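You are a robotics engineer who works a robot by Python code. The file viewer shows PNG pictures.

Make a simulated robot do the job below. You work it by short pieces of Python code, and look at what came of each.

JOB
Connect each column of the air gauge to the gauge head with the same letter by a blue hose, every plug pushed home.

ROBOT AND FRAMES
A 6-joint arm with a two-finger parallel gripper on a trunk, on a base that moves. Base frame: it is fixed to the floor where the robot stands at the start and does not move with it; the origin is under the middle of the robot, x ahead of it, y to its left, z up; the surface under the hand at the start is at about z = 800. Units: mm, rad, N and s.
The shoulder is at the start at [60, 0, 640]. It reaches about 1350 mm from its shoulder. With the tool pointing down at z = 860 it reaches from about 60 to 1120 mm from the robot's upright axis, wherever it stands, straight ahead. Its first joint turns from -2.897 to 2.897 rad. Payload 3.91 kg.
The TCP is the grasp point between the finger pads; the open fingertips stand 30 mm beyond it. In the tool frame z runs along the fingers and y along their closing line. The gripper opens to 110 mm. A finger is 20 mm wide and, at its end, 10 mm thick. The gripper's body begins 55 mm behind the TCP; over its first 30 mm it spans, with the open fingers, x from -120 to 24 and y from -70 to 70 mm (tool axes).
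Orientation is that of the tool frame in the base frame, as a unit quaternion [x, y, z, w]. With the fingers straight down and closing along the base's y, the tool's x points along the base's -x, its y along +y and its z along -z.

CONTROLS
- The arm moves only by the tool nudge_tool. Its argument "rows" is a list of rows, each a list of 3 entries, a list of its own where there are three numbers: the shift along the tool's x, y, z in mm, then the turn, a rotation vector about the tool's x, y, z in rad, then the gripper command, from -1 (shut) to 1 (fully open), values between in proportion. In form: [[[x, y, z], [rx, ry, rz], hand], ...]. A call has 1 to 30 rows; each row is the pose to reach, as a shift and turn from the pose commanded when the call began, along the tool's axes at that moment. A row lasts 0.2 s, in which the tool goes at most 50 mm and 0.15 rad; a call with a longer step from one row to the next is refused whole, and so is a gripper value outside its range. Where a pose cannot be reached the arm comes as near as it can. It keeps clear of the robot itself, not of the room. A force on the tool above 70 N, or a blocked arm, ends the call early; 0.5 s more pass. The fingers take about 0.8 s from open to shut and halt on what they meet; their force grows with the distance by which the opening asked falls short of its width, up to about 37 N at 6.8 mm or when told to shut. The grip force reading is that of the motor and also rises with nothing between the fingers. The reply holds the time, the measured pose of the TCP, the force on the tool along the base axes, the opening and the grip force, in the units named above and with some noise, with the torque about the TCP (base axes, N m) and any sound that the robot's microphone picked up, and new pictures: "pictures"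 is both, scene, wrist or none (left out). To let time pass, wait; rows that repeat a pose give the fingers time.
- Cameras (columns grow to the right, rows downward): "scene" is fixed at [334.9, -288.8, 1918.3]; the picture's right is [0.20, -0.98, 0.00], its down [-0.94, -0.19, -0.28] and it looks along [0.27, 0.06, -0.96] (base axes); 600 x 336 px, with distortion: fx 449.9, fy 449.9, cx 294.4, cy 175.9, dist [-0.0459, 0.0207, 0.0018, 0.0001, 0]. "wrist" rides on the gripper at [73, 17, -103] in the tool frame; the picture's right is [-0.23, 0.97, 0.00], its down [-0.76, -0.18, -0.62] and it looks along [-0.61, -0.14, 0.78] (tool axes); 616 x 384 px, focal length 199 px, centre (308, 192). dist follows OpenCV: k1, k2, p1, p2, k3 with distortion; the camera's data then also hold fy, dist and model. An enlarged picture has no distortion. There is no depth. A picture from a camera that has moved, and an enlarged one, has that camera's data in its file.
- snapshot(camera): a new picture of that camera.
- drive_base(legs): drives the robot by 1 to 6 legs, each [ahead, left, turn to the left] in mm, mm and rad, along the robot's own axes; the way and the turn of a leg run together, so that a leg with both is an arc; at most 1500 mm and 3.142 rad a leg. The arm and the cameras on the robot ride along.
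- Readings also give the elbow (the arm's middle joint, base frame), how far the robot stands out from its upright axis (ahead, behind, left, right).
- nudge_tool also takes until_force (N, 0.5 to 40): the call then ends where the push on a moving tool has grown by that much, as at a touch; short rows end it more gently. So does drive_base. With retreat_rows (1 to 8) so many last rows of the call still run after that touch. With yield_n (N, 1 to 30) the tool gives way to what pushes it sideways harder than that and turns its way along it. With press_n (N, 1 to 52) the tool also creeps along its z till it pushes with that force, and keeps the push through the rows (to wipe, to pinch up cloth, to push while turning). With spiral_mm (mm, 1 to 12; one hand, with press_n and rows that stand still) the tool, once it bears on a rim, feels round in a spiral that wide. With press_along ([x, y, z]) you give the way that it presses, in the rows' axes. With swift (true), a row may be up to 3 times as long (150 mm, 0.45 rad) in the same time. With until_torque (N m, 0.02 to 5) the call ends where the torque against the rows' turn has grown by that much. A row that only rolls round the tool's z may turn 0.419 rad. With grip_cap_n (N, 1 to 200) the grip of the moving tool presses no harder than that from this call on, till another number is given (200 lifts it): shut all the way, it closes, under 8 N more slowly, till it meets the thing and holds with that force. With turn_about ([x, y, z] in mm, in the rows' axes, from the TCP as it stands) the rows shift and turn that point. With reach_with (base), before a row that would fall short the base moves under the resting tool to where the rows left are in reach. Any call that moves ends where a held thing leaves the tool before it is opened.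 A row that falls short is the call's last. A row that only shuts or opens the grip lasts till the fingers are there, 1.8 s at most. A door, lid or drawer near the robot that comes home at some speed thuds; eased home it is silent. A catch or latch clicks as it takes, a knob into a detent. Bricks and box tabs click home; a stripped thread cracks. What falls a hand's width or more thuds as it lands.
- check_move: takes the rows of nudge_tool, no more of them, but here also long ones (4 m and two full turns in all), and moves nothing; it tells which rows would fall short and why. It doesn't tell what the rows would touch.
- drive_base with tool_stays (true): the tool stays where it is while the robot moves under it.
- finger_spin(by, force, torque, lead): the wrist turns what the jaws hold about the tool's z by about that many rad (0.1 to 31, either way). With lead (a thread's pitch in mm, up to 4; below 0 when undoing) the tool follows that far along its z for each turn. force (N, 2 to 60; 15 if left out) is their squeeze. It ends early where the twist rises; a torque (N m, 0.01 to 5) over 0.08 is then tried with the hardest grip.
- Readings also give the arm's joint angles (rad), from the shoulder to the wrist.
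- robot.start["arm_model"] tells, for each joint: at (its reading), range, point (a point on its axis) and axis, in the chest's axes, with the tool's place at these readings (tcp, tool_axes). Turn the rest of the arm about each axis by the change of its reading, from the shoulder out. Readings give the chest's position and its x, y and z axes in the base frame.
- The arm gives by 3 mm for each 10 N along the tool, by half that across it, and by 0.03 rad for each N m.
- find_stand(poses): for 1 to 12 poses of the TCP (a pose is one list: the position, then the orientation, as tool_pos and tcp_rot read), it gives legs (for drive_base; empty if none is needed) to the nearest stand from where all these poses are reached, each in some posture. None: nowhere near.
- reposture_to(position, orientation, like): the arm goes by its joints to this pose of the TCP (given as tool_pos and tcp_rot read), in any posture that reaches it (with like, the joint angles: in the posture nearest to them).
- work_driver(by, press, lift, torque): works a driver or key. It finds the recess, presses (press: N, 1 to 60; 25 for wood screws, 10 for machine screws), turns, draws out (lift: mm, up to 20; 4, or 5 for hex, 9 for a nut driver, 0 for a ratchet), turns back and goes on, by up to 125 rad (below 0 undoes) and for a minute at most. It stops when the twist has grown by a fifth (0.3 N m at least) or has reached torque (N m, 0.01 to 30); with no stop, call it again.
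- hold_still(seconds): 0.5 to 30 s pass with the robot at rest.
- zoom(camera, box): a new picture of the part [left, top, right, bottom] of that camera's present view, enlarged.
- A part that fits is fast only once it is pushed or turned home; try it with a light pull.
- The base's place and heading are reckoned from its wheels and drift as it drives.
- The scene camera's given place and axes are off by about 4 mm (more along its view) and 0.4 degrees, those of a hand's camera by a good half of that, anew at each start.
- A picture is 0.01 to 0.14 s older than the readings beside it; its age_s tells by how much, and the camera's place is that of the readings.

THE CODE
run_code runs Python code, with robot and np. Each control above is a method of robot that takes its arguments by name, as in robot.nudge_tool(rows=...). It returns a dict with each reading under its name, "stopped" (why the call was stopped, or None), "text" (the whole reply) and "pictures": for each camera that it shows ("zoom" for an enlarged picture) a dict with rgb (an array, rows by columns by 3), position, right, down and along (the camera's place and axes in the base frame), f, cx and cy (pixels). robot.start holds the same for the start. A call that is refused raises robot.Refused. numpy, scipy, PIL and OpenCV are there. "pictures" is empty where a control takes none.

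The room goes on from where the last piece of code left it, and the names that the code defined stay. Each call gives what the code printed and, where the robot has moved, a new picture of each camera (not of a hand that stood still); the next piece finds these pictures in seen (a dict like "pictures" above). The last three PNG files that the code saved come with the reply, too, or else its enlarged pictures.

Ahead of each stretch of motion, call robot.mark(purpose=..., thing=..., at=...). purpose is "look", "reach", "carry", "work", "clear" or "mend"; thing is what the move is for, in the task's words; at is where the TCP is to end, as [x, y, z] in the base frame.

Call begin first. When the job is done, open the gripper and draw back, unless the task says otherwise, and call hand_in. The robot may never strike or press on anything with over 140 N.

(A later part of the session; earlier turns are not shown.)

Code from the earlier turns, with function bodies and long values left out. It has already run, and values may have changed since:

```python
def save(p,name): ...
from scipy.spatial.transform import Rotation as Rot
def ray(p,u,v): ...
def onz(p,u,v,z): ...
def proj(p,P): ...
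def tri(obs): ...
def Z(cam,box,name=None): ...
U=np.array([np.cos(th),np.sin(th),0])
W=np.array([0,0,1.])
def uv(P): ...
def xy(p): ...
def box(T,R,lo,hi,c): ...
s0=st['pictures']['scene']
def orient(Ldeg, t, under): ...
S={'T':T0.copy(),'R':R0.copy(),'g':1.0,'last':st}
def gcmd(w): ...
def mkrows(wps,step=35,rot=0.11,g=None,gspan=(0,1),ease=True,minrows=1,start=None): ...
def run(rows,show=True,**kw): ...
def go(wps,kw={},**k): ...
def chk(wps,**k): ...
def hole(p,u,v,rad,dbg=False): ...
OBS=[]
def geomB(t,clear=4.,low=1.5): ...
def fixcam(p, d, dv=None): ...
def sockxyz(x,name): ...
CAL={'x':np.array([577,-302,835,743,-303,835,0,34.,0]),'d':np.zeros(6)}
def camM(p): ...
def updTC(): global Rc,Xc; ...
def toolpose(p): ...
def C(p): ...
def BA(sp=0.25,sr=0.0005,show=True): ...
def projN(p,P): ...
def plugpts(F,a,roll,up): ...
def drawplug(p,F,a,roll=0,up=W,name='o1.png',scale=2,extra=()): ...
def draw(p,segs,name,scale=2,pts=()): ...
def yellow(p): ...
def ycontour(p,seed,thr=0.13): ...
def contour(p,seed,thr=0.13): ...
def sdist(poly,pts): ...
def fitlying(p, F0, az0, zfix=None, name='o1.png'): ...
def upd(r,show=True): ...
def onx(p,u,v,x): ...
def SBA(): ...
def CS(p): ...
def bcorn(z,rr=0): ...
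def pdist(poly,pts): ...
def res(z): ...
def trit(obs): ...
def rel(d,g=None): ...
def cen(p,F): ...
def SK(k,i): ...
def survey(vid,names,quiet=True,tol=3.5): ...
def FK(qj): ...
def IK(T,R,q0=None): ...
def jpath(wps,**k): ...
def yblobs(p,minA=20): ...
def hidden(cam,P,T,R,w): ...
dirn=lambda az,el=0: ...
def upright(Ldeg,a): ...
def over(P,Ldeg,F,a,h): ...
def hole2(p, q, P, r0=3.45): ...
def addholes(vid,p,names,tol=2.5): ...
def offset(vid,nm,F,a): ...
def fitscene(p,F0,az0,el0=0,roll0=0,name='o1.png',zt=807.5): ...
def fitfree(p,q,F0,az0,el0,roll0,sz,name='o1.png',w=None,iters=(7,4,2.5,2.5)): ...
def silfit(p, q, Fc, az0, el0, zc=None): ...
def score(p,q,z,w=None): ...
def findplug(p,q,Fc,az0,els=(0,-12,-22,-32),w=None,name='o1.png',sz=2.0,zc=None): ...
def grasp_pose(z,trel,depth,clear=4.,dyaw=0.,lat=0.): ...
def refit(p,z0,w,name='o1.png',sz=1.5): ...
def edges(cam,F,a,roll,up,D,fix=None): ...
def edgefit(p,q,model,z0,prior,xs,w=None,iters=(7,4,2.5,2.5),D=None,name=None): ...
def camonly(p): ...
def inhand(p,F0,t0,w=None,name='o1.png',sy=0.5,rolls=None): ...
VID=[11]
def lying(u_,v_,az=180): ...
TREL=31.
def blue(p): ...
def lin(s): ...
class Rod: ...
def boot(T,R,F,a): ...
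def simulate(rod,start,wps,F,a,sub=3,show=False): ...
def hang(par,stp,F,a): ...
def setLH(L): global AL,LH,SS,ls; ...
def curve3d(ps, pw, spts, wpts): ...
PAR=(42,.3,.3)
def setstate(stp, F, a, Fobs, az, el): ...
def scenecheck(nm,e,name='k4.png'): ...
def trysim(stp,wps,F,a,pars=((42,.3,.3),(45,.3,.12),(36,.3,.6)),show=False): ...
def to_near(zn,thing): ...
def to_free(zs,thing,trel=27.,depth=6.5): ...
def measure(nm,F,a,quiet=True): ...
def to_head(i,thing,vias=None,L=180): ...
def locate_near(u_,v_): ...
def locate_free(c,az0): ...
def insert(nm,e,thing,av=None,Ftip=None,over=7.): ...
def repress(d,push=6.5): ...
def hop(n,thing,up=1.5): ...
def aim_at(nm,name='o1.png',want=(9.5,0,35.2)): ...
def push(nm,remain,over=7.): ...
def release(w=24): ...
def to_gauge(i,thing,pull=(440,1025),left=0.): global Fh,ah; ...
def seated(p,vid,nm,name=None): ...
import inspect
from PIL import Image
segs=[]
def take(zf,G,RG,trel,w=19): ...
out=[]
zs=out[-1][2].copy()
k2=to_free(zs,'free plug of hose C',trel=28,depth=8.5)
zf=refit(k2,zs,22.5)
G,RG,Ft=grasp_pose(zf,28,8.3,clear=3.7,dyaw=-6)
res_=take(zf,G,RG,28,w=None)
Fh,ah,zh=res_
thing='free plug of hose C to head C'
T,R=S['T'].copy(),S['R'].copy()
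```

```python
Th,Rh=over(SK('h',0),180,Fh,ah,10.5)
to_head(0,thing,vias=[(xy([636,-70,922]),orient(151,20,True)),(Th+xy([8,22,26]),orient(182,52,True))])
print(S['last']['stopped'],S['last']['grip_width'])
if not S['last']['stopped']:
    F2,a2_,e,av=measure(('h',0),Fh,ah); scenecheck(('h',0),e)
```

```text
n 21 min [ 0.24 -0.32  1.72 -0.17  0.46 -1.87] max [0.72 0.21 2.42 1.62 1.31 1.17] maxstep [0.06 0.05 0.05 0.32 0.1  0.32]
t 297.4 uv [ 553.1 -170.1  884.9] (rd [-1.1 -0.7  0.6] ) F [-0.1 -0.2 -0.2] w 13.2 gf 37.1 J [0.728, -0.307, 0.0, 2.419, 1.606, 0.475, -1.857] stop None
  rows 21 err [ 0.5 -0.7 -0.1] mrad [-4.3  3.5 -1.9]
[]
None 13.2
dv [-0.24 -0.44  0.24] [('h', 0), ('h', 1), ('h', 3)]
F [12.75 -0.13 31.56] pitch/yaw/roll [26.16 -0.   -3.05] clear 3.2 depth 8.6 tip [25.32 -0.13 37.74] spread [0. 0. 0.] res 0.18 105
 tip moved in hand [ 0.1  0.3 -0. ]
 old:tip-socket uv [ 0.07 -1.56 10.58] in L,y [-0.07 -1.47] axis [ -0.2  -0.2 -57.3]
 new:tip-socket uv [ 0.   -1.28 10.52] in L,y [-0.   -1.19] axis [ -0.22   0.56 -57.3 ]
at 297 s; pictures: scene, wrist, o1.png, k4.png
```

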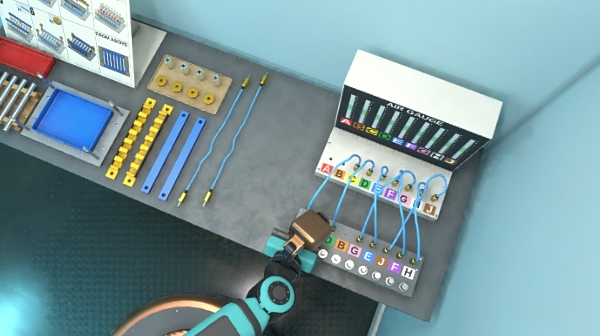

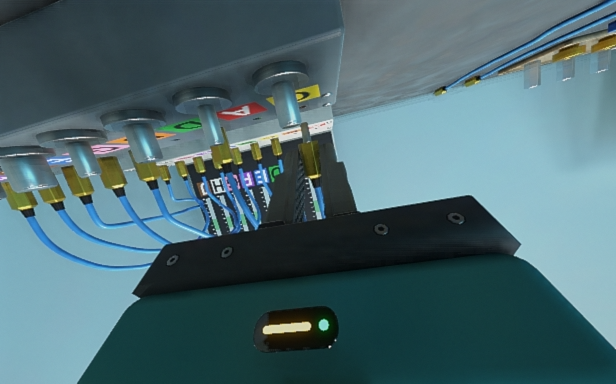

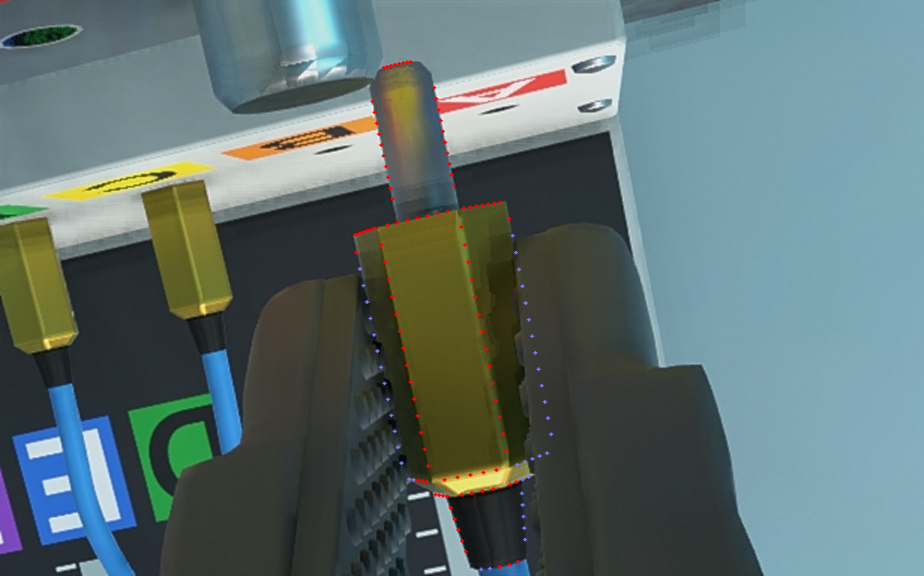

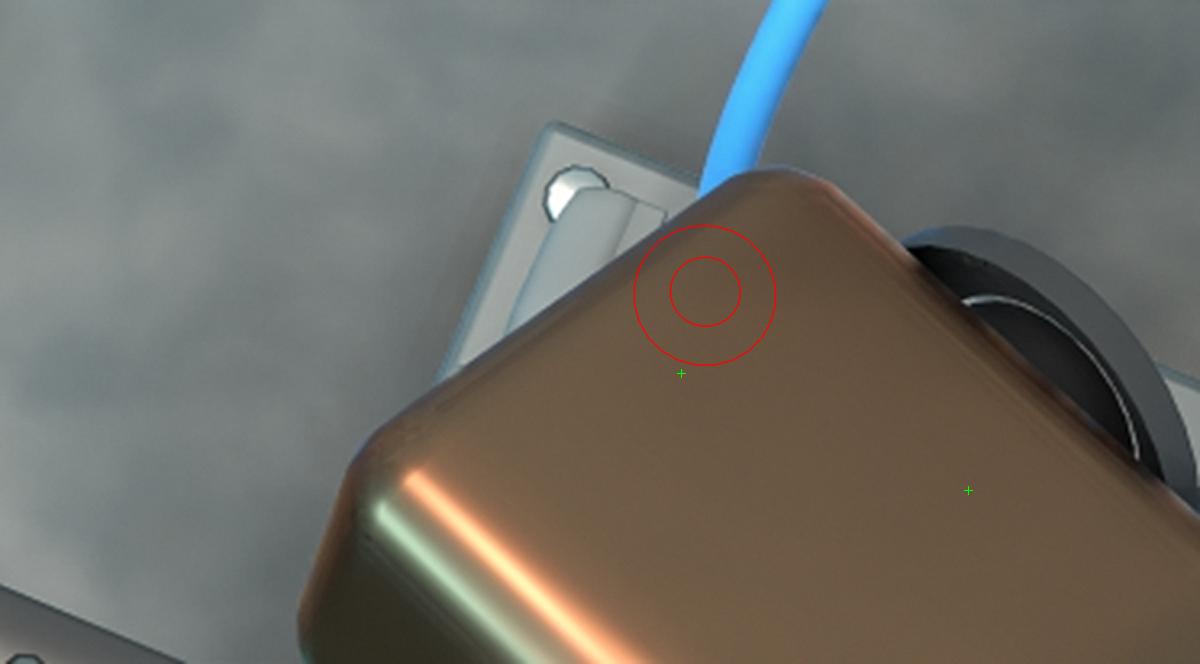

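```python
vid=VID[0]-1; q=C(S['w'])
for nm,nme in ((('h',2),'c1.png'),(('g',2),'c2.png')):
    c=proj(q,sockxyz(CAL['x'],nm)+W*12); h=30 if nm[0]=='h' else 20
    p=Z('wrist',[c[0]-1.6*h,c[1]-h,c[0]+1.6*h,c[1]+h]); seated(p,vid,nm,name=nme)
ok=insert(('h',0),e-0.3*U,thing,av,F2+14*a2_); print(ok)
zn=locate_near(523,83)
```

```text
('h', 2) face above plate -0.20 (score 0.59) | next 1.88 (0.43)
('g', 2) face above plate -0.19 (score 0.85) | next 1.34 (0.50)
t 299.1 uv [ 553.7 -169.9  870.8] (rd [-2.9  1.2 -0.1] ) F [ 1.3 -3.   2.2] w 13.2 gf 36.7 J [0.723, -0.295, 0.0, 2.44, 1.686, 0.469, -1.943] stop None
 entered by 3.6
t 300.3 uv [ 552.7 -168.7  860.8] (rd [-0.8 -0.6 -1.4] ) F [-1.2  0.8 18.5] w 13.2 gf 36.9 J [0.726, -0.281, 0.0, 2.456, 1.759, 0.485, -2.025] stop None
 left 0.4 snap True ['heard: snap']
t 301.0 uv [ 554.1 -170.1  861.3] (rd [-1.7  0.7 -1.4] ) F [-5.3  0.1 -0.7] w 13.2 gf 37.5 J [0.724, -0.283, 0.0, 2.45, 1.712, 0.476, -1.974] stop None
 pull 0.7 N, rose 0.4 []
True
  cand 0.551 0.31 [523.   84.  807.4] [180.   -0.4   0.5]
  cand 0.444 0.25 [523.   84.  807.4] [179.9  -0.7  27.5]
  cand 0.443 0.25 [523.   84.  807.4] [179.9  -0.7 -32.5]
face [523.   84.1 807.3] az/el/roll [179.9  -0.4   0.5] res 0.29 139
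at 301 s; pictures: scene, wrist, c1.png, c2.png, k5.png
```

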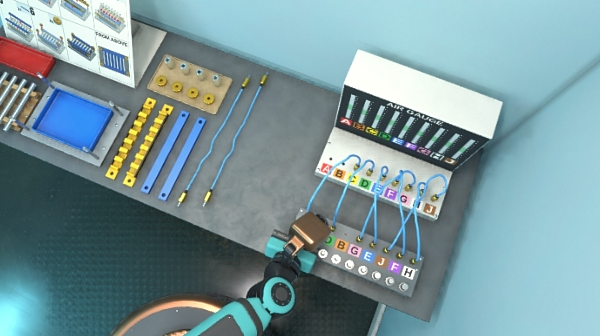

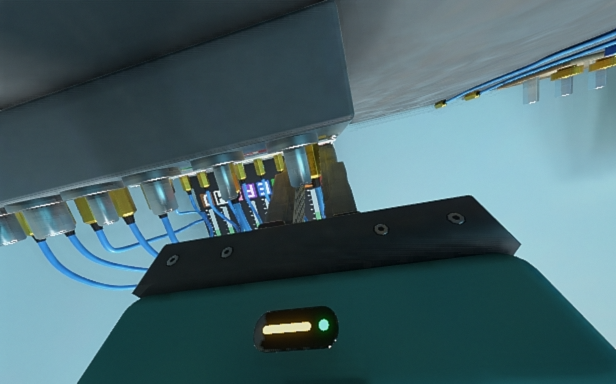

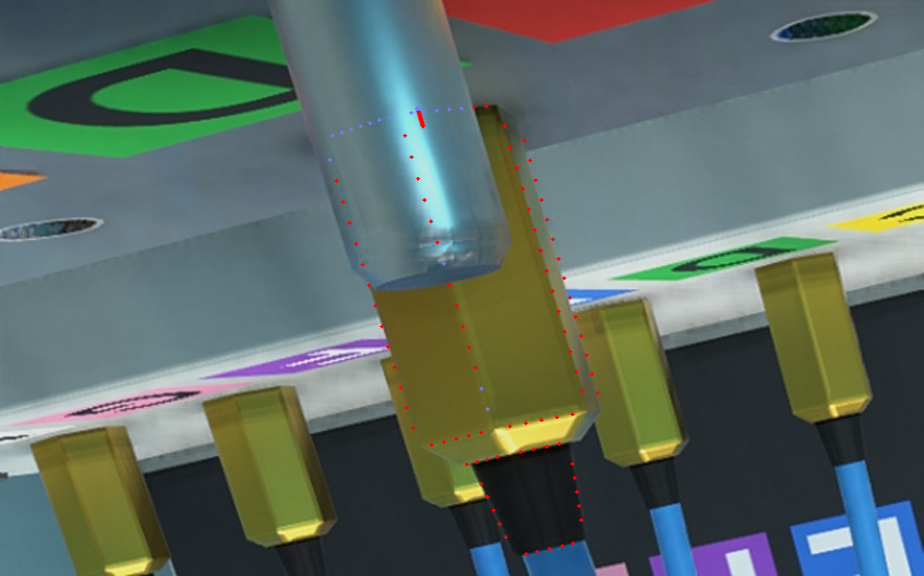

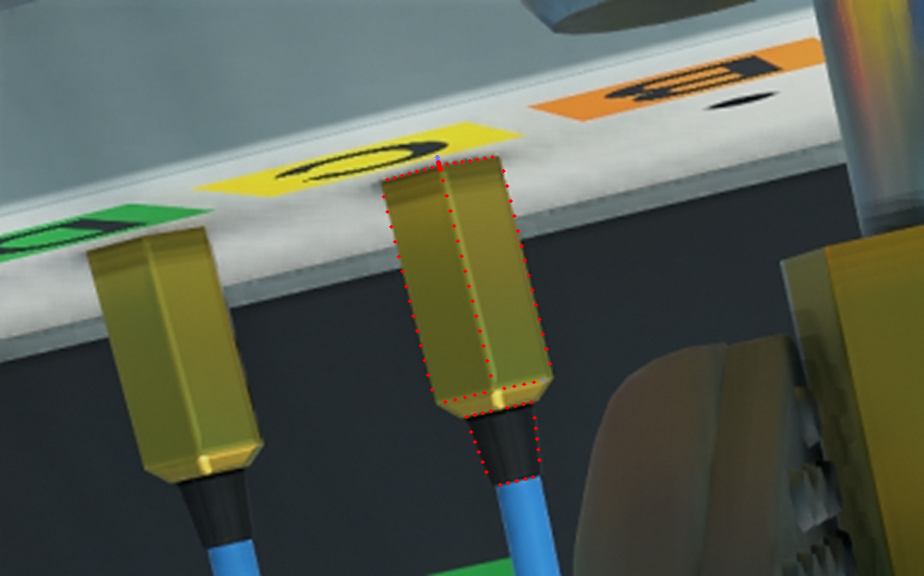

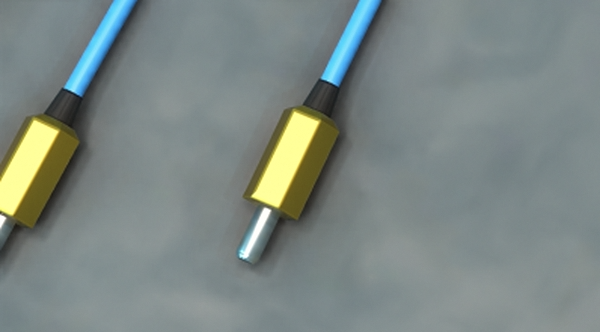

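```python
G,RG,Ft=grasp_pose(np.r_[zn[:4],0,0],TREL,4.5,clear=3.5); T,R=S['T'].copy(),S['R'].copy(); v0=uv(T)[1]; v1=uv(G)[1]
o=jpath([(T-R[:,2]*32+W*8,R),(xy([500,v0+.45*(v1-v0),935]),orient(180,22,True)),(G+xy([-2,-10,52]),orient(0,24,False)),(G+W*24,RG)],step=32,rot=0.13)
if abs(np.diff(o,axis=0)).max()<0.6:
    zf=to_near(zn,'near plug of the hose for B')
    p=Z('scene',[285,135,445,275],'k4.png')
```

```text
n 18 min [ 0.07 -0.42  1.94 -0.    0.46 -1.93] max [0.76 0.07 2.45 1.66 1.66 0.11] maxstep [0.08 0.06 0.05 0.35 0.15 0.37]
t 306.6 uv [548.3  83.2 856.1] (rd [ 1.  -0.2  1.4] ) F [ 0.4 -0.6  0. ] w 22.2 gf 0.1 J [0.072, 0.063, 0.0, 1.951, 0.058, 1.663, 0.108] stop None
  rows 18 err [-2.2 -0.8 -1.6] mrad [-5.3  3.1  6.6]
face [522.6  83.7 804. ] az/el/roll [180.1  -0.6  -2.4] res 0.43 138
at 307 s; pictures: scene, wrist, k2.png, k4.png
```

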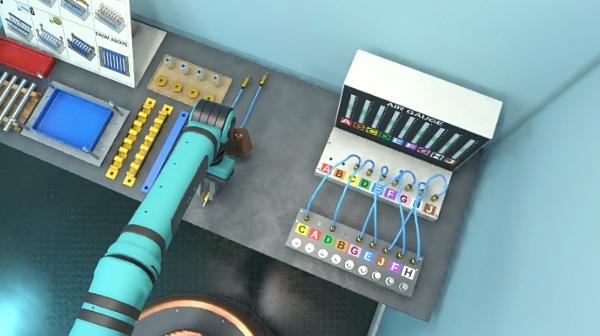

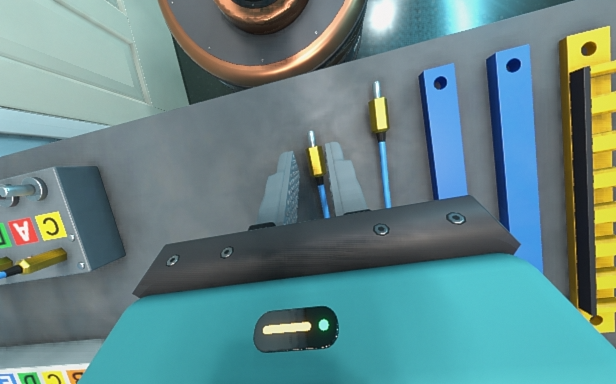

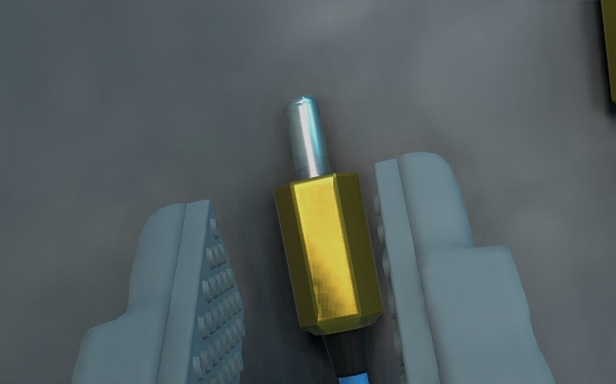

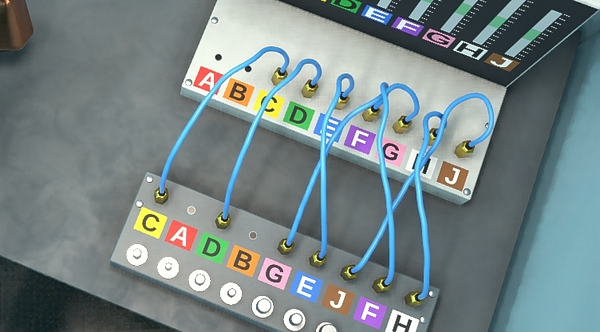

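```python
p=Z('wrist',[252,112,372,187]); z0=np.r_[zn[:4],0,0]; z0[2]=806.3
zf=refit(p,z0,22.2,name=None,sz=0.5)
G,RG,Ft=grasp_pose(np.r_[zf[:4],0,0],TREL,4.8,clear=3.7); print(uv(G),'tips',[uv(G+RG@[x,0,30])[2].round(1) for x in(-10,10)],'housing',uv(G+RG@[-125,0,-53]))
res_=take(zf,G,RG,TREL,w=None)
```

```text
face [522.5  83.8 804.9] az/el/roll [180.2  -0.2  -2.8] res 0.43 136
[550.3  83.8 831. ] tips [np.float64(800.1), np.float64(810.4)] housing [684.7  84.3 812. ]
t 308.2 uv [550.4  85.7 831.1] (rd [0.8 1.7 0.1] ) F [0.5 1.1 0.6] w 22.2 gf 0.0 J [0.072, 0.08, 0.0, 1.979, 0.065, 1.611, 0.112] stop None
face [522.7  84.6 805.1] az/el/roll [180.   -1.9  -2.4] res 0.37 129
 before closing: F [10.6 -1.2 36.4] mid y -1.1 trel 32.5 clear 4.0 depth 5.6
t 308.7 uv [550.4  85.4 831.1] (rd [0.8 1.7 0. ] ) F [-0.7  0.8 -0.2] w 13.7 gf 36.4 J [0.073, 0.08, 0.0, 1.979, 0.065, 1.611, 0.11] stop None
F [10.88 -0.25 36.  ] pitch/yaw/roll [32.7  -0.53  1.76] clear 4.0 depth 6.2 tip [22.66 -0.38 43.56] spread [0.08 0.03 0.1 ] res 0.31 87
at 309 s; pictures: scene, wrist, o2.png, o1.png
```

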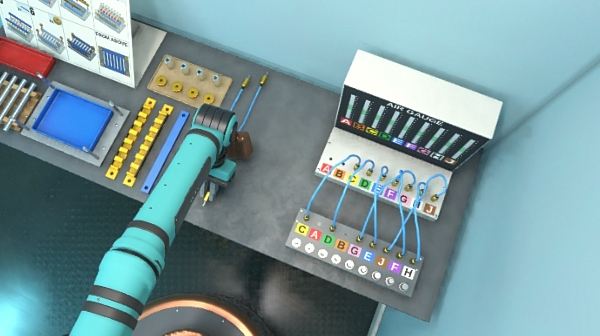

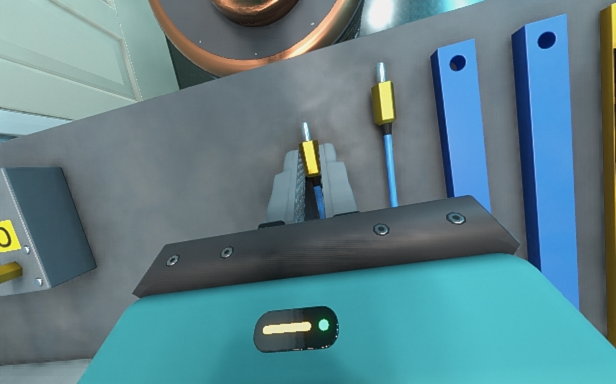

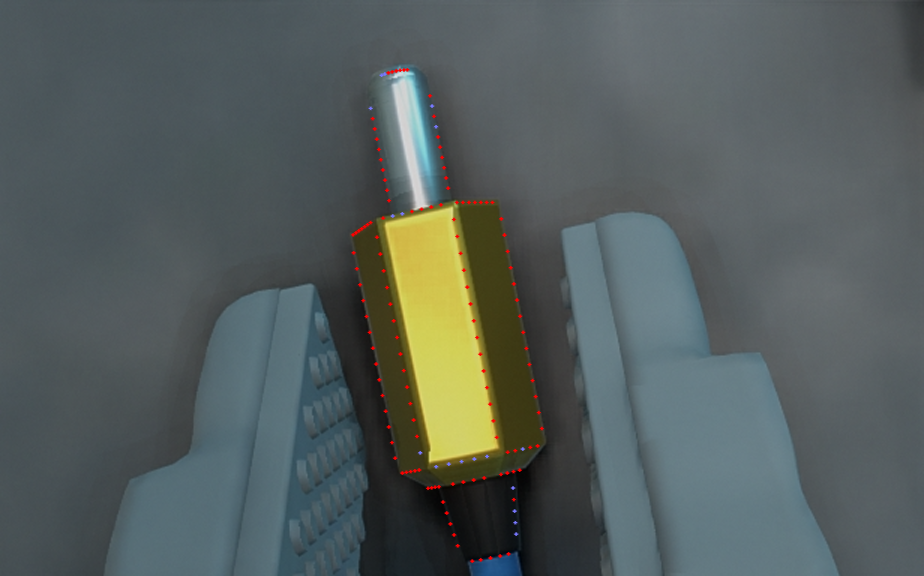

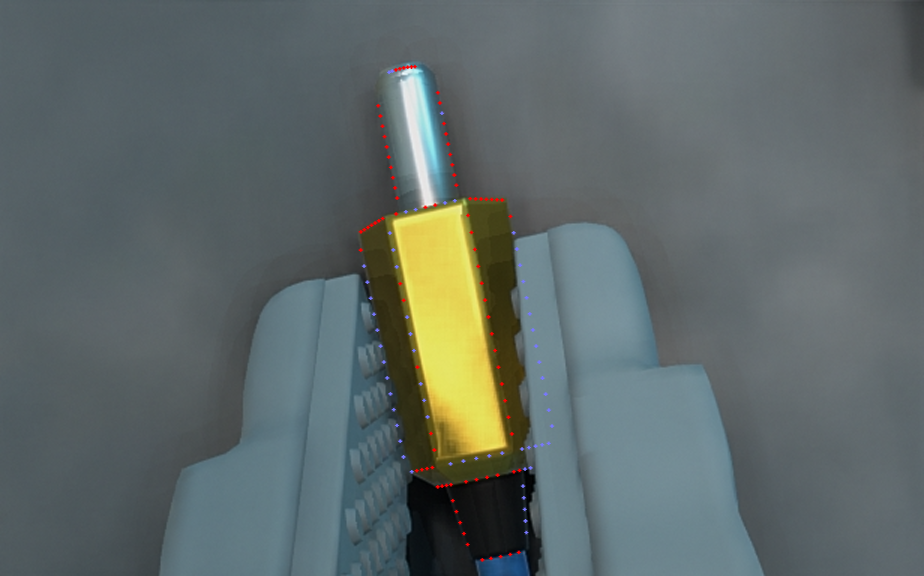

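```python
print(PAR); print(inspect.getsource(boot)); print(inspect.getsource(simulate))
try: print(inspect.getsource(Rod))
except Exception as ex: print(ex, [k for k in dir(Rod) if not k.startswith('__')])
pa=Z('scene',[290,145,400,240],'k4.png'); print(pa['rgb'].shape)
```

```text
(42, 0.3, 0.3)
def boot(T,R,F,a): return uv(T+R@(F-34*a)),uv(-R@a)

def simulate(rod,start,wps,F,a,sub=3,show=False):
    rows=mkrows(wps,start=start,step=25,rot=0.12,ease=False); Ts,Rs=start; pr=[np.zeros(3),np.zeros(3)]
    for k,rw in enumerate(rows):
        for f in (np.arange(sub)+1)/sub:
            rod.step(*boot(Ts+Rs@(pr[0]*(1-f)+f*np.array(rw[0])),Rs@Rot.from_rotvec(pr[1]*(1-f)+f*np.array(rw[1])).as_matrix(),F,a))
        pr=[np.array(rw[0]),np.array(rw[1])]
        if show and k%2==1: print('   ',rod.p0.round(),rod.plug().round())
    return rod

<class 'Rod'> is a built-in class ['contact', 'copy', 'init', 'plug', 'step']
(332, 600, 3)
at 309 s; pictures: k4.png
```

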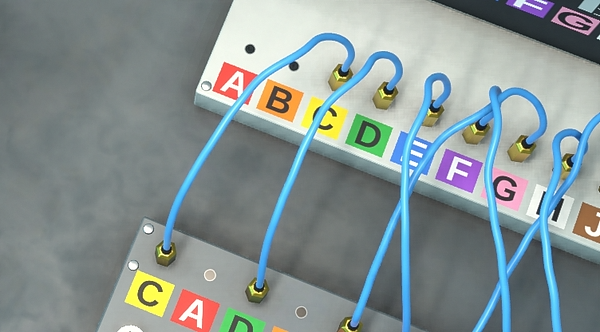

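```python
rod=Rod(*PAR).init(*boot(S['T'],S['R'],*res_[:2])); print({k:(v if np.isscalar(v) else np.shape(v)) for k,v in vars(rod).items()})
qa=CS(pa)
c=proj(CS(s0),xy([905,140,807.5])); pb=Z('scene',[c[0]-22,c[1]-16,c[0]+23,c[1]+16],'k5.png')
b=min(yblobs(pb,300),key=lambda b:np.hypot(b[0][0]-300,b[0][1]-166))[0]; print('far plug centre',uv(onz(CS(pb),*b,809)))
```

```text
{'EI': 1764, 'mu': 0.3, 'gw': (13,), 'kc': 3.0, 'D': (13, 3), 'P': (28, 3), 'Fn': (28,), 'Nn': (28, 3), 'p0': (3,), 'd0': (3,)}
far plug centre [867. 127. 809.]
at 309 s; pictures: k5.png
```

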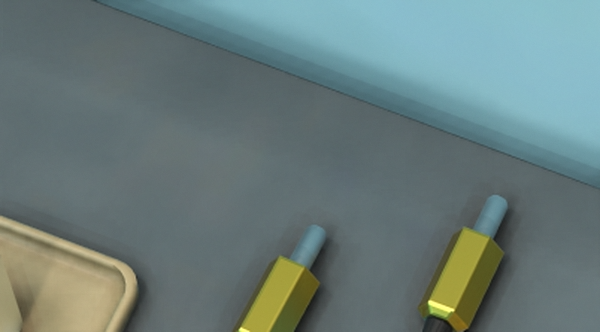

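```python
from scipy.optimize import least_squares
from scipy.spatial import cKDTree
def fitarch(q,px,g,h,Lh=318,n=26):
    A,B=SK('g',g)+W*34,SK('h',h)+W*34; px=np.array(px,float)
    s=np.r_[0,np.cumsum(np.linalg.norm(np.diff(px,axis=0),axis=1))]; ss=np.linspace(0,s[-1],400); tr=cKDTree(np.c_[np.interp(ss,s,px[:,0]),np.interp(ss,s,px[:,1])])
    t=np.linspace(0,1,n+1); P0=A+np.outer((1-np.cos(np.pi*t))/2,B-A)+np.outer(np.sin(np.pi*t)*110,W); ds=Lh/n
    def mk(x): return np.vstack([A-W*ds,A,x.reshape(-1,3),B,B-W*ds])
    def f(x):
        P=mk(x); d=np.diff(P,axis=0)
        return np.r_[(np.linalg.norm(d,axis=1)-ds)*5,np.diff(d,axis=0).ravel()*1.0,tr.query(projN(q,P[2:-2]))[0]*0.5]
    return mk(least_squares(f,P0[1:-1].ravel(),max_nfev=60).x)[1:-1]
AC=fitarch(qa,[(346,68),(350,55),(345,42),(332,37),(316,41),(298,55),(275,67),(255,82),(235,110),(215,140),(195,170),(180,200),(171,228),(167,245)],2,0)
AD=fitarch(qa,[(388,88),(397,72),(395,60),(383,55),(370,62),(355,85),(335,103),(318,125),(300,163),(283,200),(270,240),(261,280)],3,2)
print(np.c_[np.array([uv(p) for p in AC[::2]]),np.array([uv(p) for p in AD[::2]])].round())
def dense(A,k=4): return np.vstack([A[:-1]+(A[1:]-A[:-1])*f for f in np.arange(k)/k])
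BOX={'finger':([-10,-24,-55],[10,24,30]),'rail':([-24,-70,-85],[24,70,-55]),'body':([-32,-66,-150],[32,66,-85]),'brk':([-120,-15,-110],[0,15,-70]),'housing':([-135,-40,-110],[-85,25,-50]),'cam':([30,-10,-135],[90,45,-90])}
def clear(T,R,P):
    Q=(P-T)@R; o={}
    for k,(lo,hi) in BOX.items():
        d=np.maximum(np.array(lo)-Q,Q-np.array(hi)); o[k]=np.min(np.linalg.norm(np.maximum(d,0),axis=1)+np.minimum(d.max(1),0))-2
    return o
def pathclear(wps,P,start=None,**k):
    Ts,Rs=start if start else (S['T'],S['R']); best={}
    for j,rw in enumerate(mkrows(wps,start=start,step=10,rot=0.05,ease=False)):
        T=Ts+Rs@rw[0]
        for kk,v_ in clear(T,Rs@Rot.from_rotvec(rw[1]).as_matrix(),P).items():
            if kk not in best or v_<best[kk][0]: best[kk]=(v_,uv(T).round().tolist())
    return {k:(round(float(v[0])),v[1]) for k,v in best.items() if v[0]<25}
Fh,ah,zh=res_; PH=np.vstack([dense(AC),dense(AD)]); vs=uv(SK('g',1))[1]
for L in (134,130,126):
    Th,Rh=over(SK('g',1),L,Fh,ah,9.5); print(L,{k:round(v) for k,v in clear(Th,Rh,PH).items()},{k:round(v) for k,v in clear(Th-W*24,Rh,PH).items()})
```

```text
[[ 741. -237.  869.  741. -271.  869.]
 [ 741. -236.  894.  742. -270.  894.]
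 [ 740. -232.  918.  741. -266.  918.]
 [ 734. -226.  941.  735. -260.  941.]
 [ 723. -216.  960.  724. -252.  961.]
 [ 706. -205.  973.  705. -245.  974.]
 [ 686. -193.  979.  682. -238.  980.]
 [ 663. -184.  976.  658. -233.  978.]
 [ 642. -178.  966.  636. -230.  970.]
 [ 622. -173.  952.  616. -230.  955.]
 [ 605. -170.  935.  600. -231.  937.]
 [ 591. -169.  915.  587. -233.  916.]
 [ 581. -169.  893.  579. -236.  893.]
 [ 575. -169.  869.  576. -237.  869.]]
134 {'finger': 16, 'rail': 11, 'body': -9, 'brk': 15, 'housing': 10, 'cam': 65} {'finger': 21, 'rail': 29, 'body': -3, 'brk': 11, 'housing': -10, 'cam': 72}
130 {'finger': 18, 'rail': 9, 'body': -4, 'brk': 19, 'housing': 10, 'cam': 73} {'finger': 22, 'rail': 26, 'body': 4, 'brk': 14, 'housing': -11, 'cam': 81}
126 {'finger': 19, 'rail': 6, 'body': 0, 'brk': 22, 'housing': 9, 'cam': 81} {'finger': 23, 'rail': 24, 'body': 11, 'brk': 16, 'housing': -11, 'cam': 90}
at 309 s; pictures: none, as the robot has not moved
```

```python
Th2,Rh2=over(SK('g',2),134,Fh,ah,9.5); print('ref g2/D',{k:round(v) for k,v in clear(Th2,Rh2,dense(AD)).items()},{k:round(v) for k,v in clear(Th2-W*24,Rh2,dense(AD)).items()})
T,R=S['T'].copy(),S['R'].copy(); v0=uv(T)[1]; pull=(440,1025)
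def plan(L,left,mid,pre):
    Th,Rh=over(SK('g',1),L,Fh,ah,9.5)
    wp1=[(T+xy([-3,-2,40]),R),(xy([(uv(T)[0]+pull[0])/2,v0-15,962]),orient(3,12,False)),(xy([pull[0],v0-48,pull[1]]),orient(187,10,True)),(xy([pull[0]+52,(v0-48+vs+100+left)/2-22,997]),orient(207,11,True)),(xy([590,vs+100+left,948]),orient(212,16,True))]
    wp2=[(xy([mid[0],vs+85+left,913]),orient(mid[1],mid[2],True)),(Th+xy(pre[:3]),orient(pre[3],pre[4],True)),(Th,Rh)]
    return wp1,wp2
for args in ((129,30,(655,178,34),(-22,34,10,141,47)),(129,35,(660,172,33),(-20,46,9,134,47)),(128,40,(660,172,32),(-20,50,8,132,47))):
    wp1,wp2=plan(*args); print(args,pathclear(wp1+wp2,PH))
    rod=Rod(*PAR).init(*boot(T,R,Fh,ah)); simulate(rod,(T,R),wp1+wp2,Fh,ah,sub=2); print('  model',rod.plug().round(),len(mkrows(wp1+wp2,step=31,rot=0.135))); jpath(wp1+wp2,step=31,rot=0.135)
```

```text
ref g2/D {'finger': 16, 'rail': 11, 'body': 7, 'brk': 25, 'housing': 8, 'cam': 88} {'finger': 21, 'rail': 28, 'body': 19, 'brk': 19, 'housing': -10, 'cam': 99}
(129, 30, (655, 178, 34), (-22, 34, 10, 141, 47)) {'finger': (18, [725.0, -184.0, 887.0]), 'rail': (-7, [702.0, -148.0, 898.0]), 'body': (-5, [721.0, -177.0, 889.0]), 'brk': (20, [725.0, -184.0, 887.0]), 'housing': (10, [725.0, -184.0, 887.0])}
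  model [713.  65. 807.  87. -18.] 31
n 31 min [ 0.07 -0.42  1.92 -1.29  0.51 -0.87] max [0.43 0.08 2.08 0.27 1.7  1.72] maxstep [0.08 0.09 0.02 0.21 0.1  0.26]
(129, 35, (660, 172, 33), (-20, 46, 9, 134, 47)) {'finger': (18, [725.0, -184.0, 887.0]), 'rail': (0, [721.0, -173.0, 889.0]), 'body': (-3, [725.0, -184.0, 887.0]), 'brk': (20, [725.0, -184.0, 887.0]), 'housing': (9, [721.0, -173.0, 889.0])}
  model [699.  78. 807. 100. -18.] 32
n 32 min [ 0.07 -0.43  1.92 -1.29  0.6  -0.86] max [0.42 0.08 2.06 0.25 1.7  1.72] maxstep [0.08 0.09 0.02 0.19 0.09 0.27]
(128, 40, (660, 172, 32), (-20, 50, 8, 132, 47)) {'finger': (19, [726.0, -184.0, 887.0]), 'rail': (1, [722.0, -173.0, 889.0]), 'body': (-2, [726.0, -184.0, 887.0]), 'brk': (20, [726.0, -184.0, 887.0]), 'housing': (8, [722.0, -173.0, 889.0])}
  model [700.  79. 807. 100. -17.] 33
n 33 min [ 0.07 -0.43  1.92 -1.29  0.62 -0.85] max [0.41 0.08 2.06 0.25 1.69 1.73] maxstep [0.08 0.09 0.02 0.16 0.08 0.26]
at 309 s; pictures: none, as the robot has not moved
```

```python
wp1,wp2=plan(129,35,(660,172,33),(-20,46,9,134,47)); thing='plug of hose B to column B'
robot.mark(purpose='carry',thing=thing,at=wp2[-1][0].tolist())
rows=mkrows(wp1+wp2,step=33,rot=0.145); print(len(rows))
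if len(rows)<=30:
    c=robot.check_move(rows=rows)['text']; print(c); assert 'every row' in c
    r=go(wp1+wp2,step=33,rot=0.145,kw=dict(pictures='both'))
else:
    r=go(wp1,step=29,rot=0.125,kw=dict(pictures='wrist'))
    if not r['stopped']: r=go(wp2,step=19,rot=0.125,kw=dict(pictures='both'))
print(S['last']['stopped'],S['last']['grip_width'])
if not S['last']['stopped']:
    F2,a2_,e,av=measure(('g',1),Fh,ah)
```

```text
33
t 312.6 uv [592.3 -69.9 949.4] (rd [-0.7  0.6 -1. ] ) F [0.5 0.3 0.4] w 13.7 gf 37.2 J [0.419, -0.157, 0.0, 1.967, 0.215, 1.141, -0.853] stop None
  rows 17 err [ 2.3 -2.1  1.4] mrad [0.5 4.2 2.2]
t 316.5 uv [ 726.6 -181.4  886.1] (rd [-2.1  0.6  0.1] ) F [-0.1  0.8  0. ] w 13.7 gf 37.1 J [0.304, 0.021, 0.0, 2.07, -1.295, 0.658, 1.726] stop None
  rows 16 err [ 1.3  2.5 -1.3] mrad [ 1.2 -3.8  0.6]
None 13.7
dv [-0.62 -1.27 -0.03] [('h', 3), ('g', 0), ('g', 1)]
F [11.59 -0.17 35.23] pitch/yaw/roll [30.14 -0.22  0.11] clear 4.0 depth 6.3 tip [23.7  -0.22 42.25] spread [0.   0.   0.01] res 0.2 105
 tip moved in hand [ 1.   0.2 -1.3]
 old:tip-socket uv [0.75 1.21 8.25] in L,y [0.47 1.45] axis [  0.19   0.05 -57.3 ]
 new:tip-socket uv [-0.18  2.6   8.07] in L,y [2.13 1.6 ] axis [ -1.19   2.23 -57.24]
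at 317 s; pictures: scene, wrist, o1.png
```

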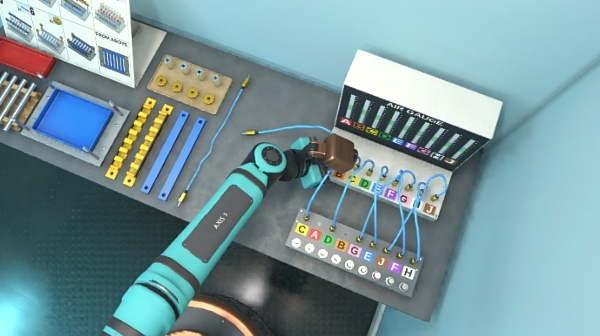

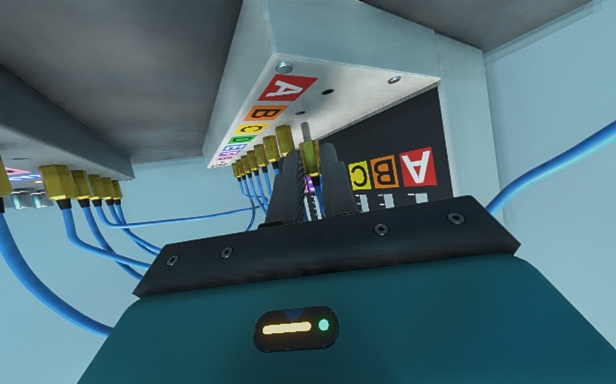

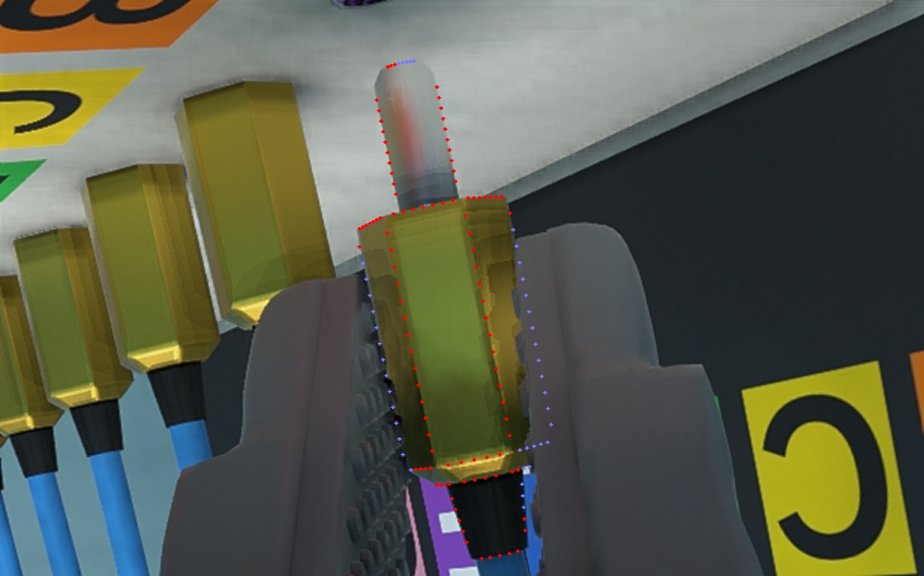

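```python
vid=VID[0]-1
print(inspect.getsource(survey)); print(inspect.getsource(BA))
print([(o[2],) for o in OBS if o[0]==vid])
```

```text
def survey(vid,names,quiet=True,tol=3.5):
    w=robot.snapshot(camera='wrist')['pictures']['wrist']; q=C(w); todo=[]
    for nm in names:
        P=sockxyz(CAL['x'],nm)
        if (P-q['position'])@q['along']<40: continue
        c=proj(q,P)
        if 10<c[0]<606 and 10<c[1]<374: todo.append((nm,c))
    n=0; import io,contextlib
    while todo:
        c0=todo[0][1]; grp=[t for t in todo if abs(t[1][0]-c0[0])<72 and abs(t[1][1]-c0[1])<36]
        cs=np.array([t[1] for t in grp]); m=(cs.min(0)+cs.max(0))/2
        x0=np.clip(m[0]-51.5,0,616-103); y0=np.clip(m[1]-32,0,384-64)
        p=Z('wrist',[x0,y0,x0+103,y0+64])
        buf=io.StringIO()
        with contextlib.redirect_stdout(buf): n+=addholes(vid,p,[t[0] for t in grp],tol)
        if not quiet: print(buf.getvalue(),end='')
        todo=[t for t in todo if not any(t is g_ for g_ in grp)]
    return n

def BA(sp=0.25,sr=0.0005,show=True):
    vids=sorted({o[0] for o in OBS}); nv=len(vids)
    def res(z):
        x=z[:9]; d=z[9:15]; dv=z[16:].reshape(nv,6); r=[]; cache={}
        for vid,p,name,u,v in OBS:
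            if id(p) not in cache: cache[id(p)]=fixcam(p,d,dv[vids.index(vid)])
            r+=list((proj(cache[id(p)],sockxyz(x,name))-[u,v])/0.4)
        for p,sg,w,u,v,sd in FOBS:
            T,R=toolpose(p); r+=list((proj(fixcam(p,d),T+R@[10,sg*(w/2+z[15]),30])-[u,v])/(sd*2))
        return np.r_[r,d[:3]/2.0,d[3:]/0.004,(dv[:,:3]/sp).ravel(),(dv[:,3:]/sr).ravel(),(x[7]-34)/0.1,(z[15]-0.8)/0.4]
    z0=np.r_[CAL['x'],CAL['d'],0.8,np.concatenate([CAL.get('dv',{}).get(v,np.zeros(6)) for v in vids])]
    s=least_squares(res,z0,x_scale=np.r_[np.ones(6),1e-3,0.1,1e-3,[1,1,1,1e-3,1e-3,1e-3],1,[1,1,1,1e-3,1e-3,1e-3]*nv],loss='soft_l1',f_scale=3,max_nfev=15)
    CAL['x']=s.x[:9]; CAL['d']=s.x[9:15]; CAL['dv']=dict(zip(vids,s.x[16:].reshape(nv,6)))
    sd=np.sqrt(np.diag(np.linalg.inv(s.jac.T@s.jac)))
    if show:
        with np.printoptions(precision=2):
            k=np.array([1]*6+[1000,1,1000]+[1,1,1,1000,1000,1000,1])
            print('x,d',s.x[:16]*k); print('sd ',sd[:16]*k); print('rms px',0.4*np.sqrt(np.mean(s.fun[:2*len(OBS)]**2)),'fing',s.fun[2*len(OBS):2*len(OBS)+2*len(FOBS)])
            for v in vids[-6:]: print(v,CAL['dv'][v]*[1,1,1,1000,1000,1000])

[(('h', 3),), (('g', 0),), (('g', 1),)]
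at 317 s; pictures: none, as the robot has not moved
```

```python
bad=[o for o in OBS if o[0]==vid and o[2]==('h',3)]
q_=fixcam(bad[0][1],CAL['d']); print('h3 obs',bad[0][3:],'pred',proj(q_,sockxyz(CAL['x'],('h',3))))
Image.fromarray(bad[0][1]['rgb']).save('c1.png')
OBS[:]=[o for o in OBS if not(o[0]==vid and o[2]==('h',3))]
BA(sp=0.8,sr=0.001,show=False); print('dv',uv(CAL['dv'][vid][:3]),CAL['dv'][vid][3:]*1000)
e,av=offset(vid,('g',1),F2,a2_)
p=Z('wrist',[262,76,382,151]); q=fixcam(p,CAL['d'],CAL['dv'][vid]); segs=[]
for i in range(3):
    g=[sockxyz(CAL['x'],('g',i))+3.1*dirn(t) for t in np.arange(25)*np.pi/12]; segs+=[(a,b,(255,0,0)) for a,b in zip(g[:-1],g[1:])]
draw(q,segs,'k4.png',scale=2)
```

```text
h3 obs (np.float64(119.73306745728995), np.float64(187.84233334673485)) pred [119.2 191.5]
Traceback (most recent call last):
  File "code144", line 3, in <module>
    Image.fromarray(bad[0][1]['rgb']).save('c1.png')
                    ~~~~~~~~~^^^^^^^
KeyError: 'rgb'
at 317 s; pictures: none, as the robot has not moved
```

```python
OBS[:]=[o for o in OBS if not(o[0]==vid and o[2]==('h',3))]
BA(sp=0.8,sr=0.001,show=False); print('dv',uv(CAL['dv'][vid][:3]),CAL['dv'][vid][3:]*1000)
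e,av=offset(vid,('g',1),F2,a2_)
p=Z('wrist',[262,76,382,151]); q=fixcam(p,CAL['d'],CAL['dv'][vid]); segs=[]
for i in range(3):
    g=[sockxyz(CAL['x'],('g',i))+3.1*dirn(t) for t in np.arange(25)*np.pi/12]; segs+=[(a,b,(255,0,0)) for a,b in zip(g[:-1],g[1:])]
draw(q,segs,'k4.png',scale=2)
```

```text
dv [-0.7 -1.2 -0. ] [-0.   0.1 -0.2]
tip-socket uv [-0.25  2.68  8.1 ] in L,y [2.24 1.6 ] axis [ -1.16   2.25 -57.24]
at 317 s; pictures: k4.png
```

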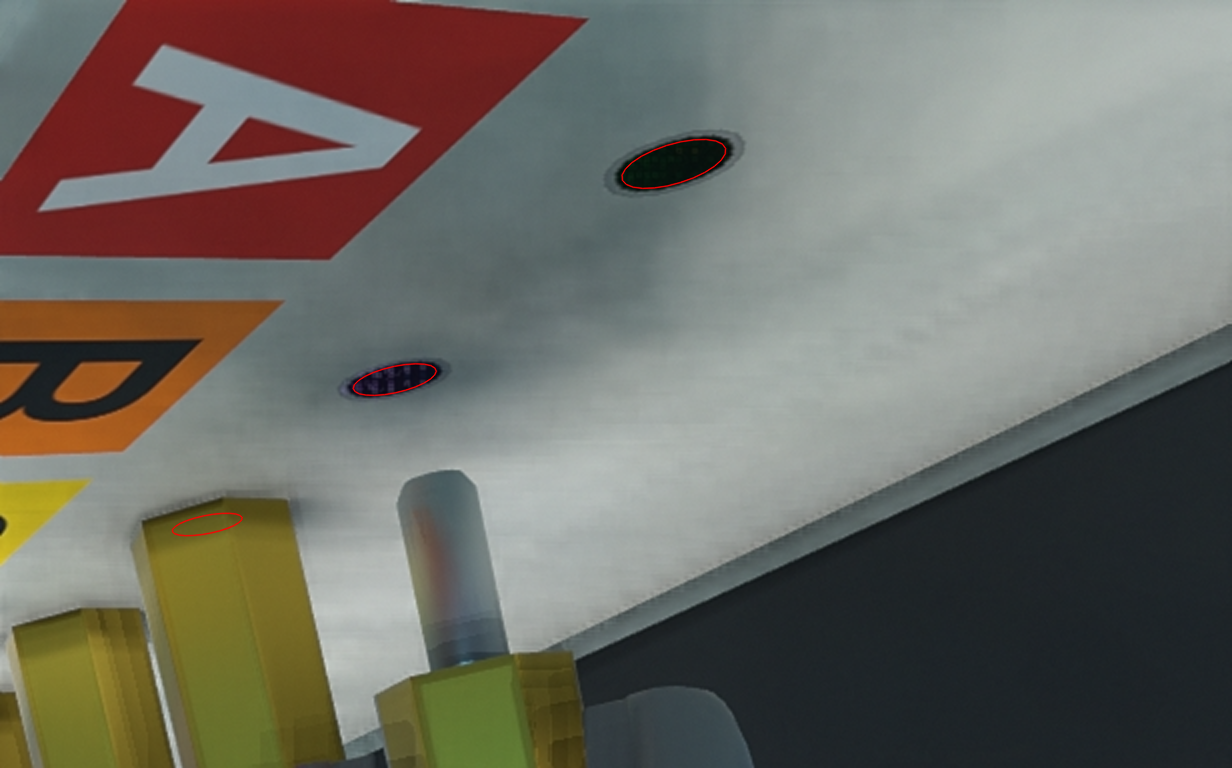

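```python
ok=insert(('g',1),e,thing,av,F2+14*a2_); print(ok)
zs=locate_free((250,133),108)
```

```text
t 318.0 uv [ 724.7 -183.9  872.9] (rd [0.2 1.8 1.3] ) F [0.6 1.6 3.3] w 13.7 gf 36.7 J [0.298, 0.033, 0.0, 2.101, -1.419, 0.663, 1.85] stop None
 entered by 4.1
t 319.2 uv [ 725.4 -184.   862.3] (rd [-1.1  1.2  0.7] ) F [ 0.4  2.  15.7] w 13.7 gf 36.8 J [0.297, 0.044, 0.0, 2.114, -1.457, 0.665, 1.894] stop None
 left -0.7 snap True ['heard: snap']
t 319.9 uv [ 726.4 -183.7  862.5] (rd [-2.2 -0.   1. ] ) F [-0.7  2.3 -9.5] w 13.7 gf 37.0 J [0.3, 0.04, 0.0, 2.107, -1.412, 0.66, 1.847] stop None
 pull 9.5 N, rose 0.2 []
True
  cand 0.516 0.50 [732.3  63.  809.3] [113.8 -15.4  -1.5]
  cand 0.514 0.50 [731.8  62.5 811. ] [113.7 -15.6  -1.5]
  cand 0.514 0.50 [731.8  62.5 811. ] [113.7 -15.6  -1.5]
face [732.4  63.  809.2] az/el/roll [113.8 -15.4  -1.5] res 0.50 130
FREE [732.8  63.3 807.9] [113.8 -15.2  -1.5]
at 320 s; pictures: scene, wrist, k1.png
```

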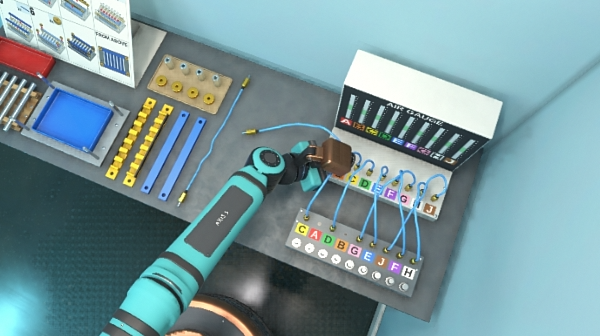

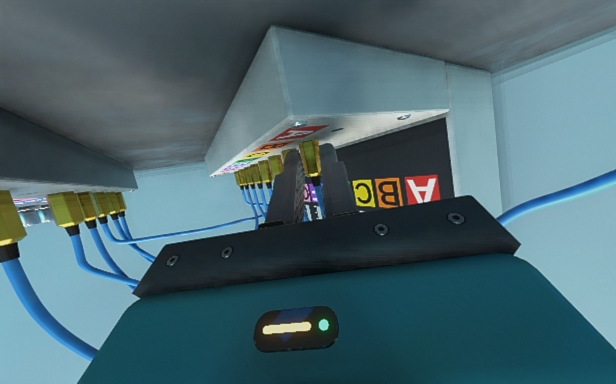

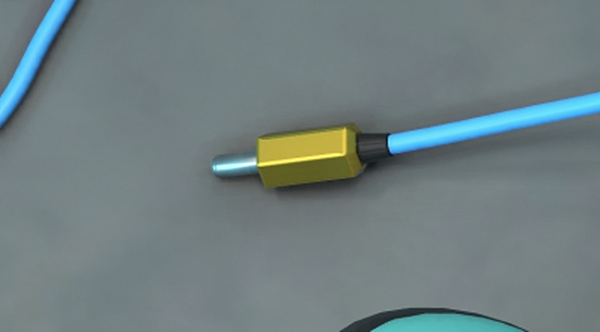

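```python
p=Z('wrist',[270,122,350,172]); Image.fromarray(p['rgb']).resize((1232,768),Image.LANCZOS).save('c1.png')
r_=S['last']; print(r_['wrist_force'])
T,R=toolpose(p); print('face z by hand pose',uv(T+R@F2), 'socket',uv(sockxyz(CAL['x'],('g',1))))
```

```text
[-0.2, 2.4, -9.5]
face z by hand pose [ 741.6 -202.6  834.5] socket [ 740.8 -202.8  835.3]
at 320 s; pictures: c1.png
```

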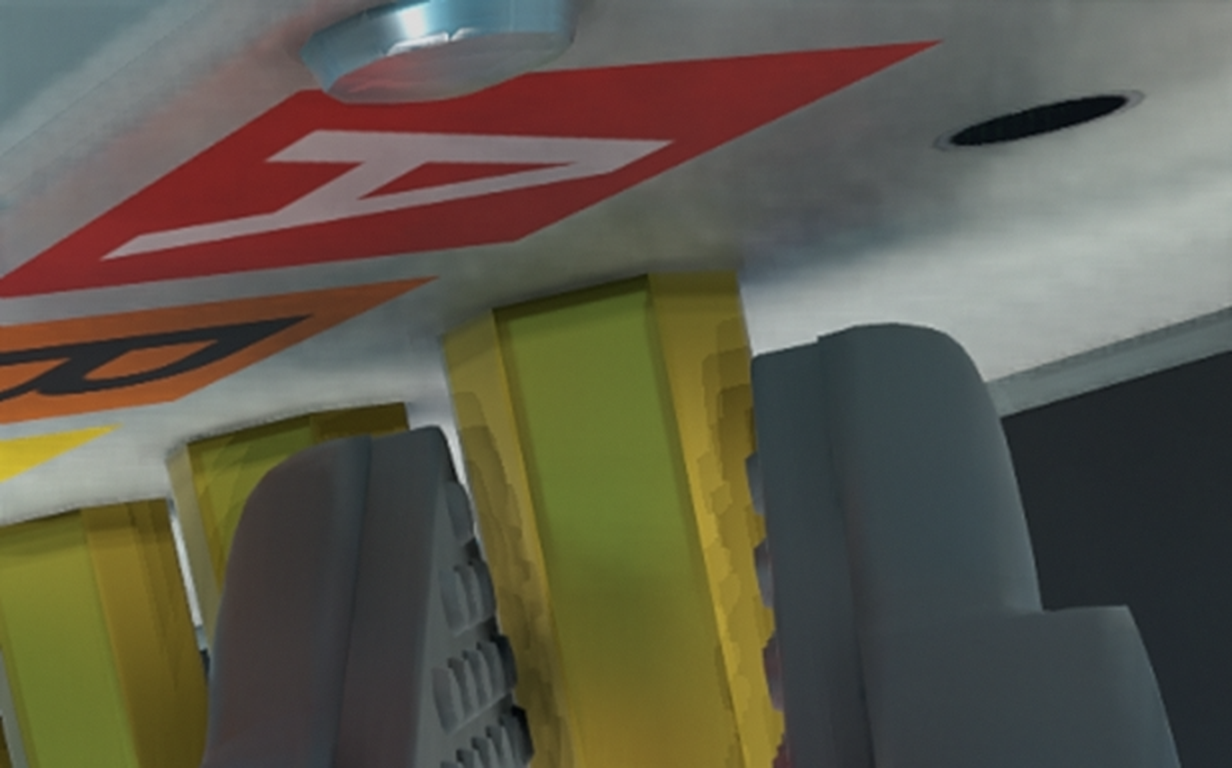

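```python
k2=to_free(zs,'free plug of hose B',trel=28,depth=8.5)
zf=refit(k2,zs,22.5)
```

```text
G [740.7  45.5 836.8] housing [794.7 -76.8 860.7] tips [np.float64(805.3), np.float64(809.7)]
n 15 min [ 0.14 -0.07  1.7  -1.43  0.67  1.08] max [0.29 0.21 2.14 0.21 1.32 1.87] maxstep [0.03 0.06 0.07 0.22 0.08 0.18]
t 324.6 uv [739.8  47.9 867.7] (rd [ 0.3 -1.3  0.4] ) F [ 0.3 -0.4  0.5] w 22.0 gf 0.3 J [0.204, 0.201, 0.0, 1.712, 0.209, 1.318, 1.079] stop None
  rows 15 err [-0.9  2.5  1. ] mrad [-0.5 -7.1  3.7]
face [733.3  65.8 806.3] az/el/roll [114.2 -15.4  -5.4] res 0.41 139
at 325 s; pictures: scene, wrist, k2.png, o1.png
```

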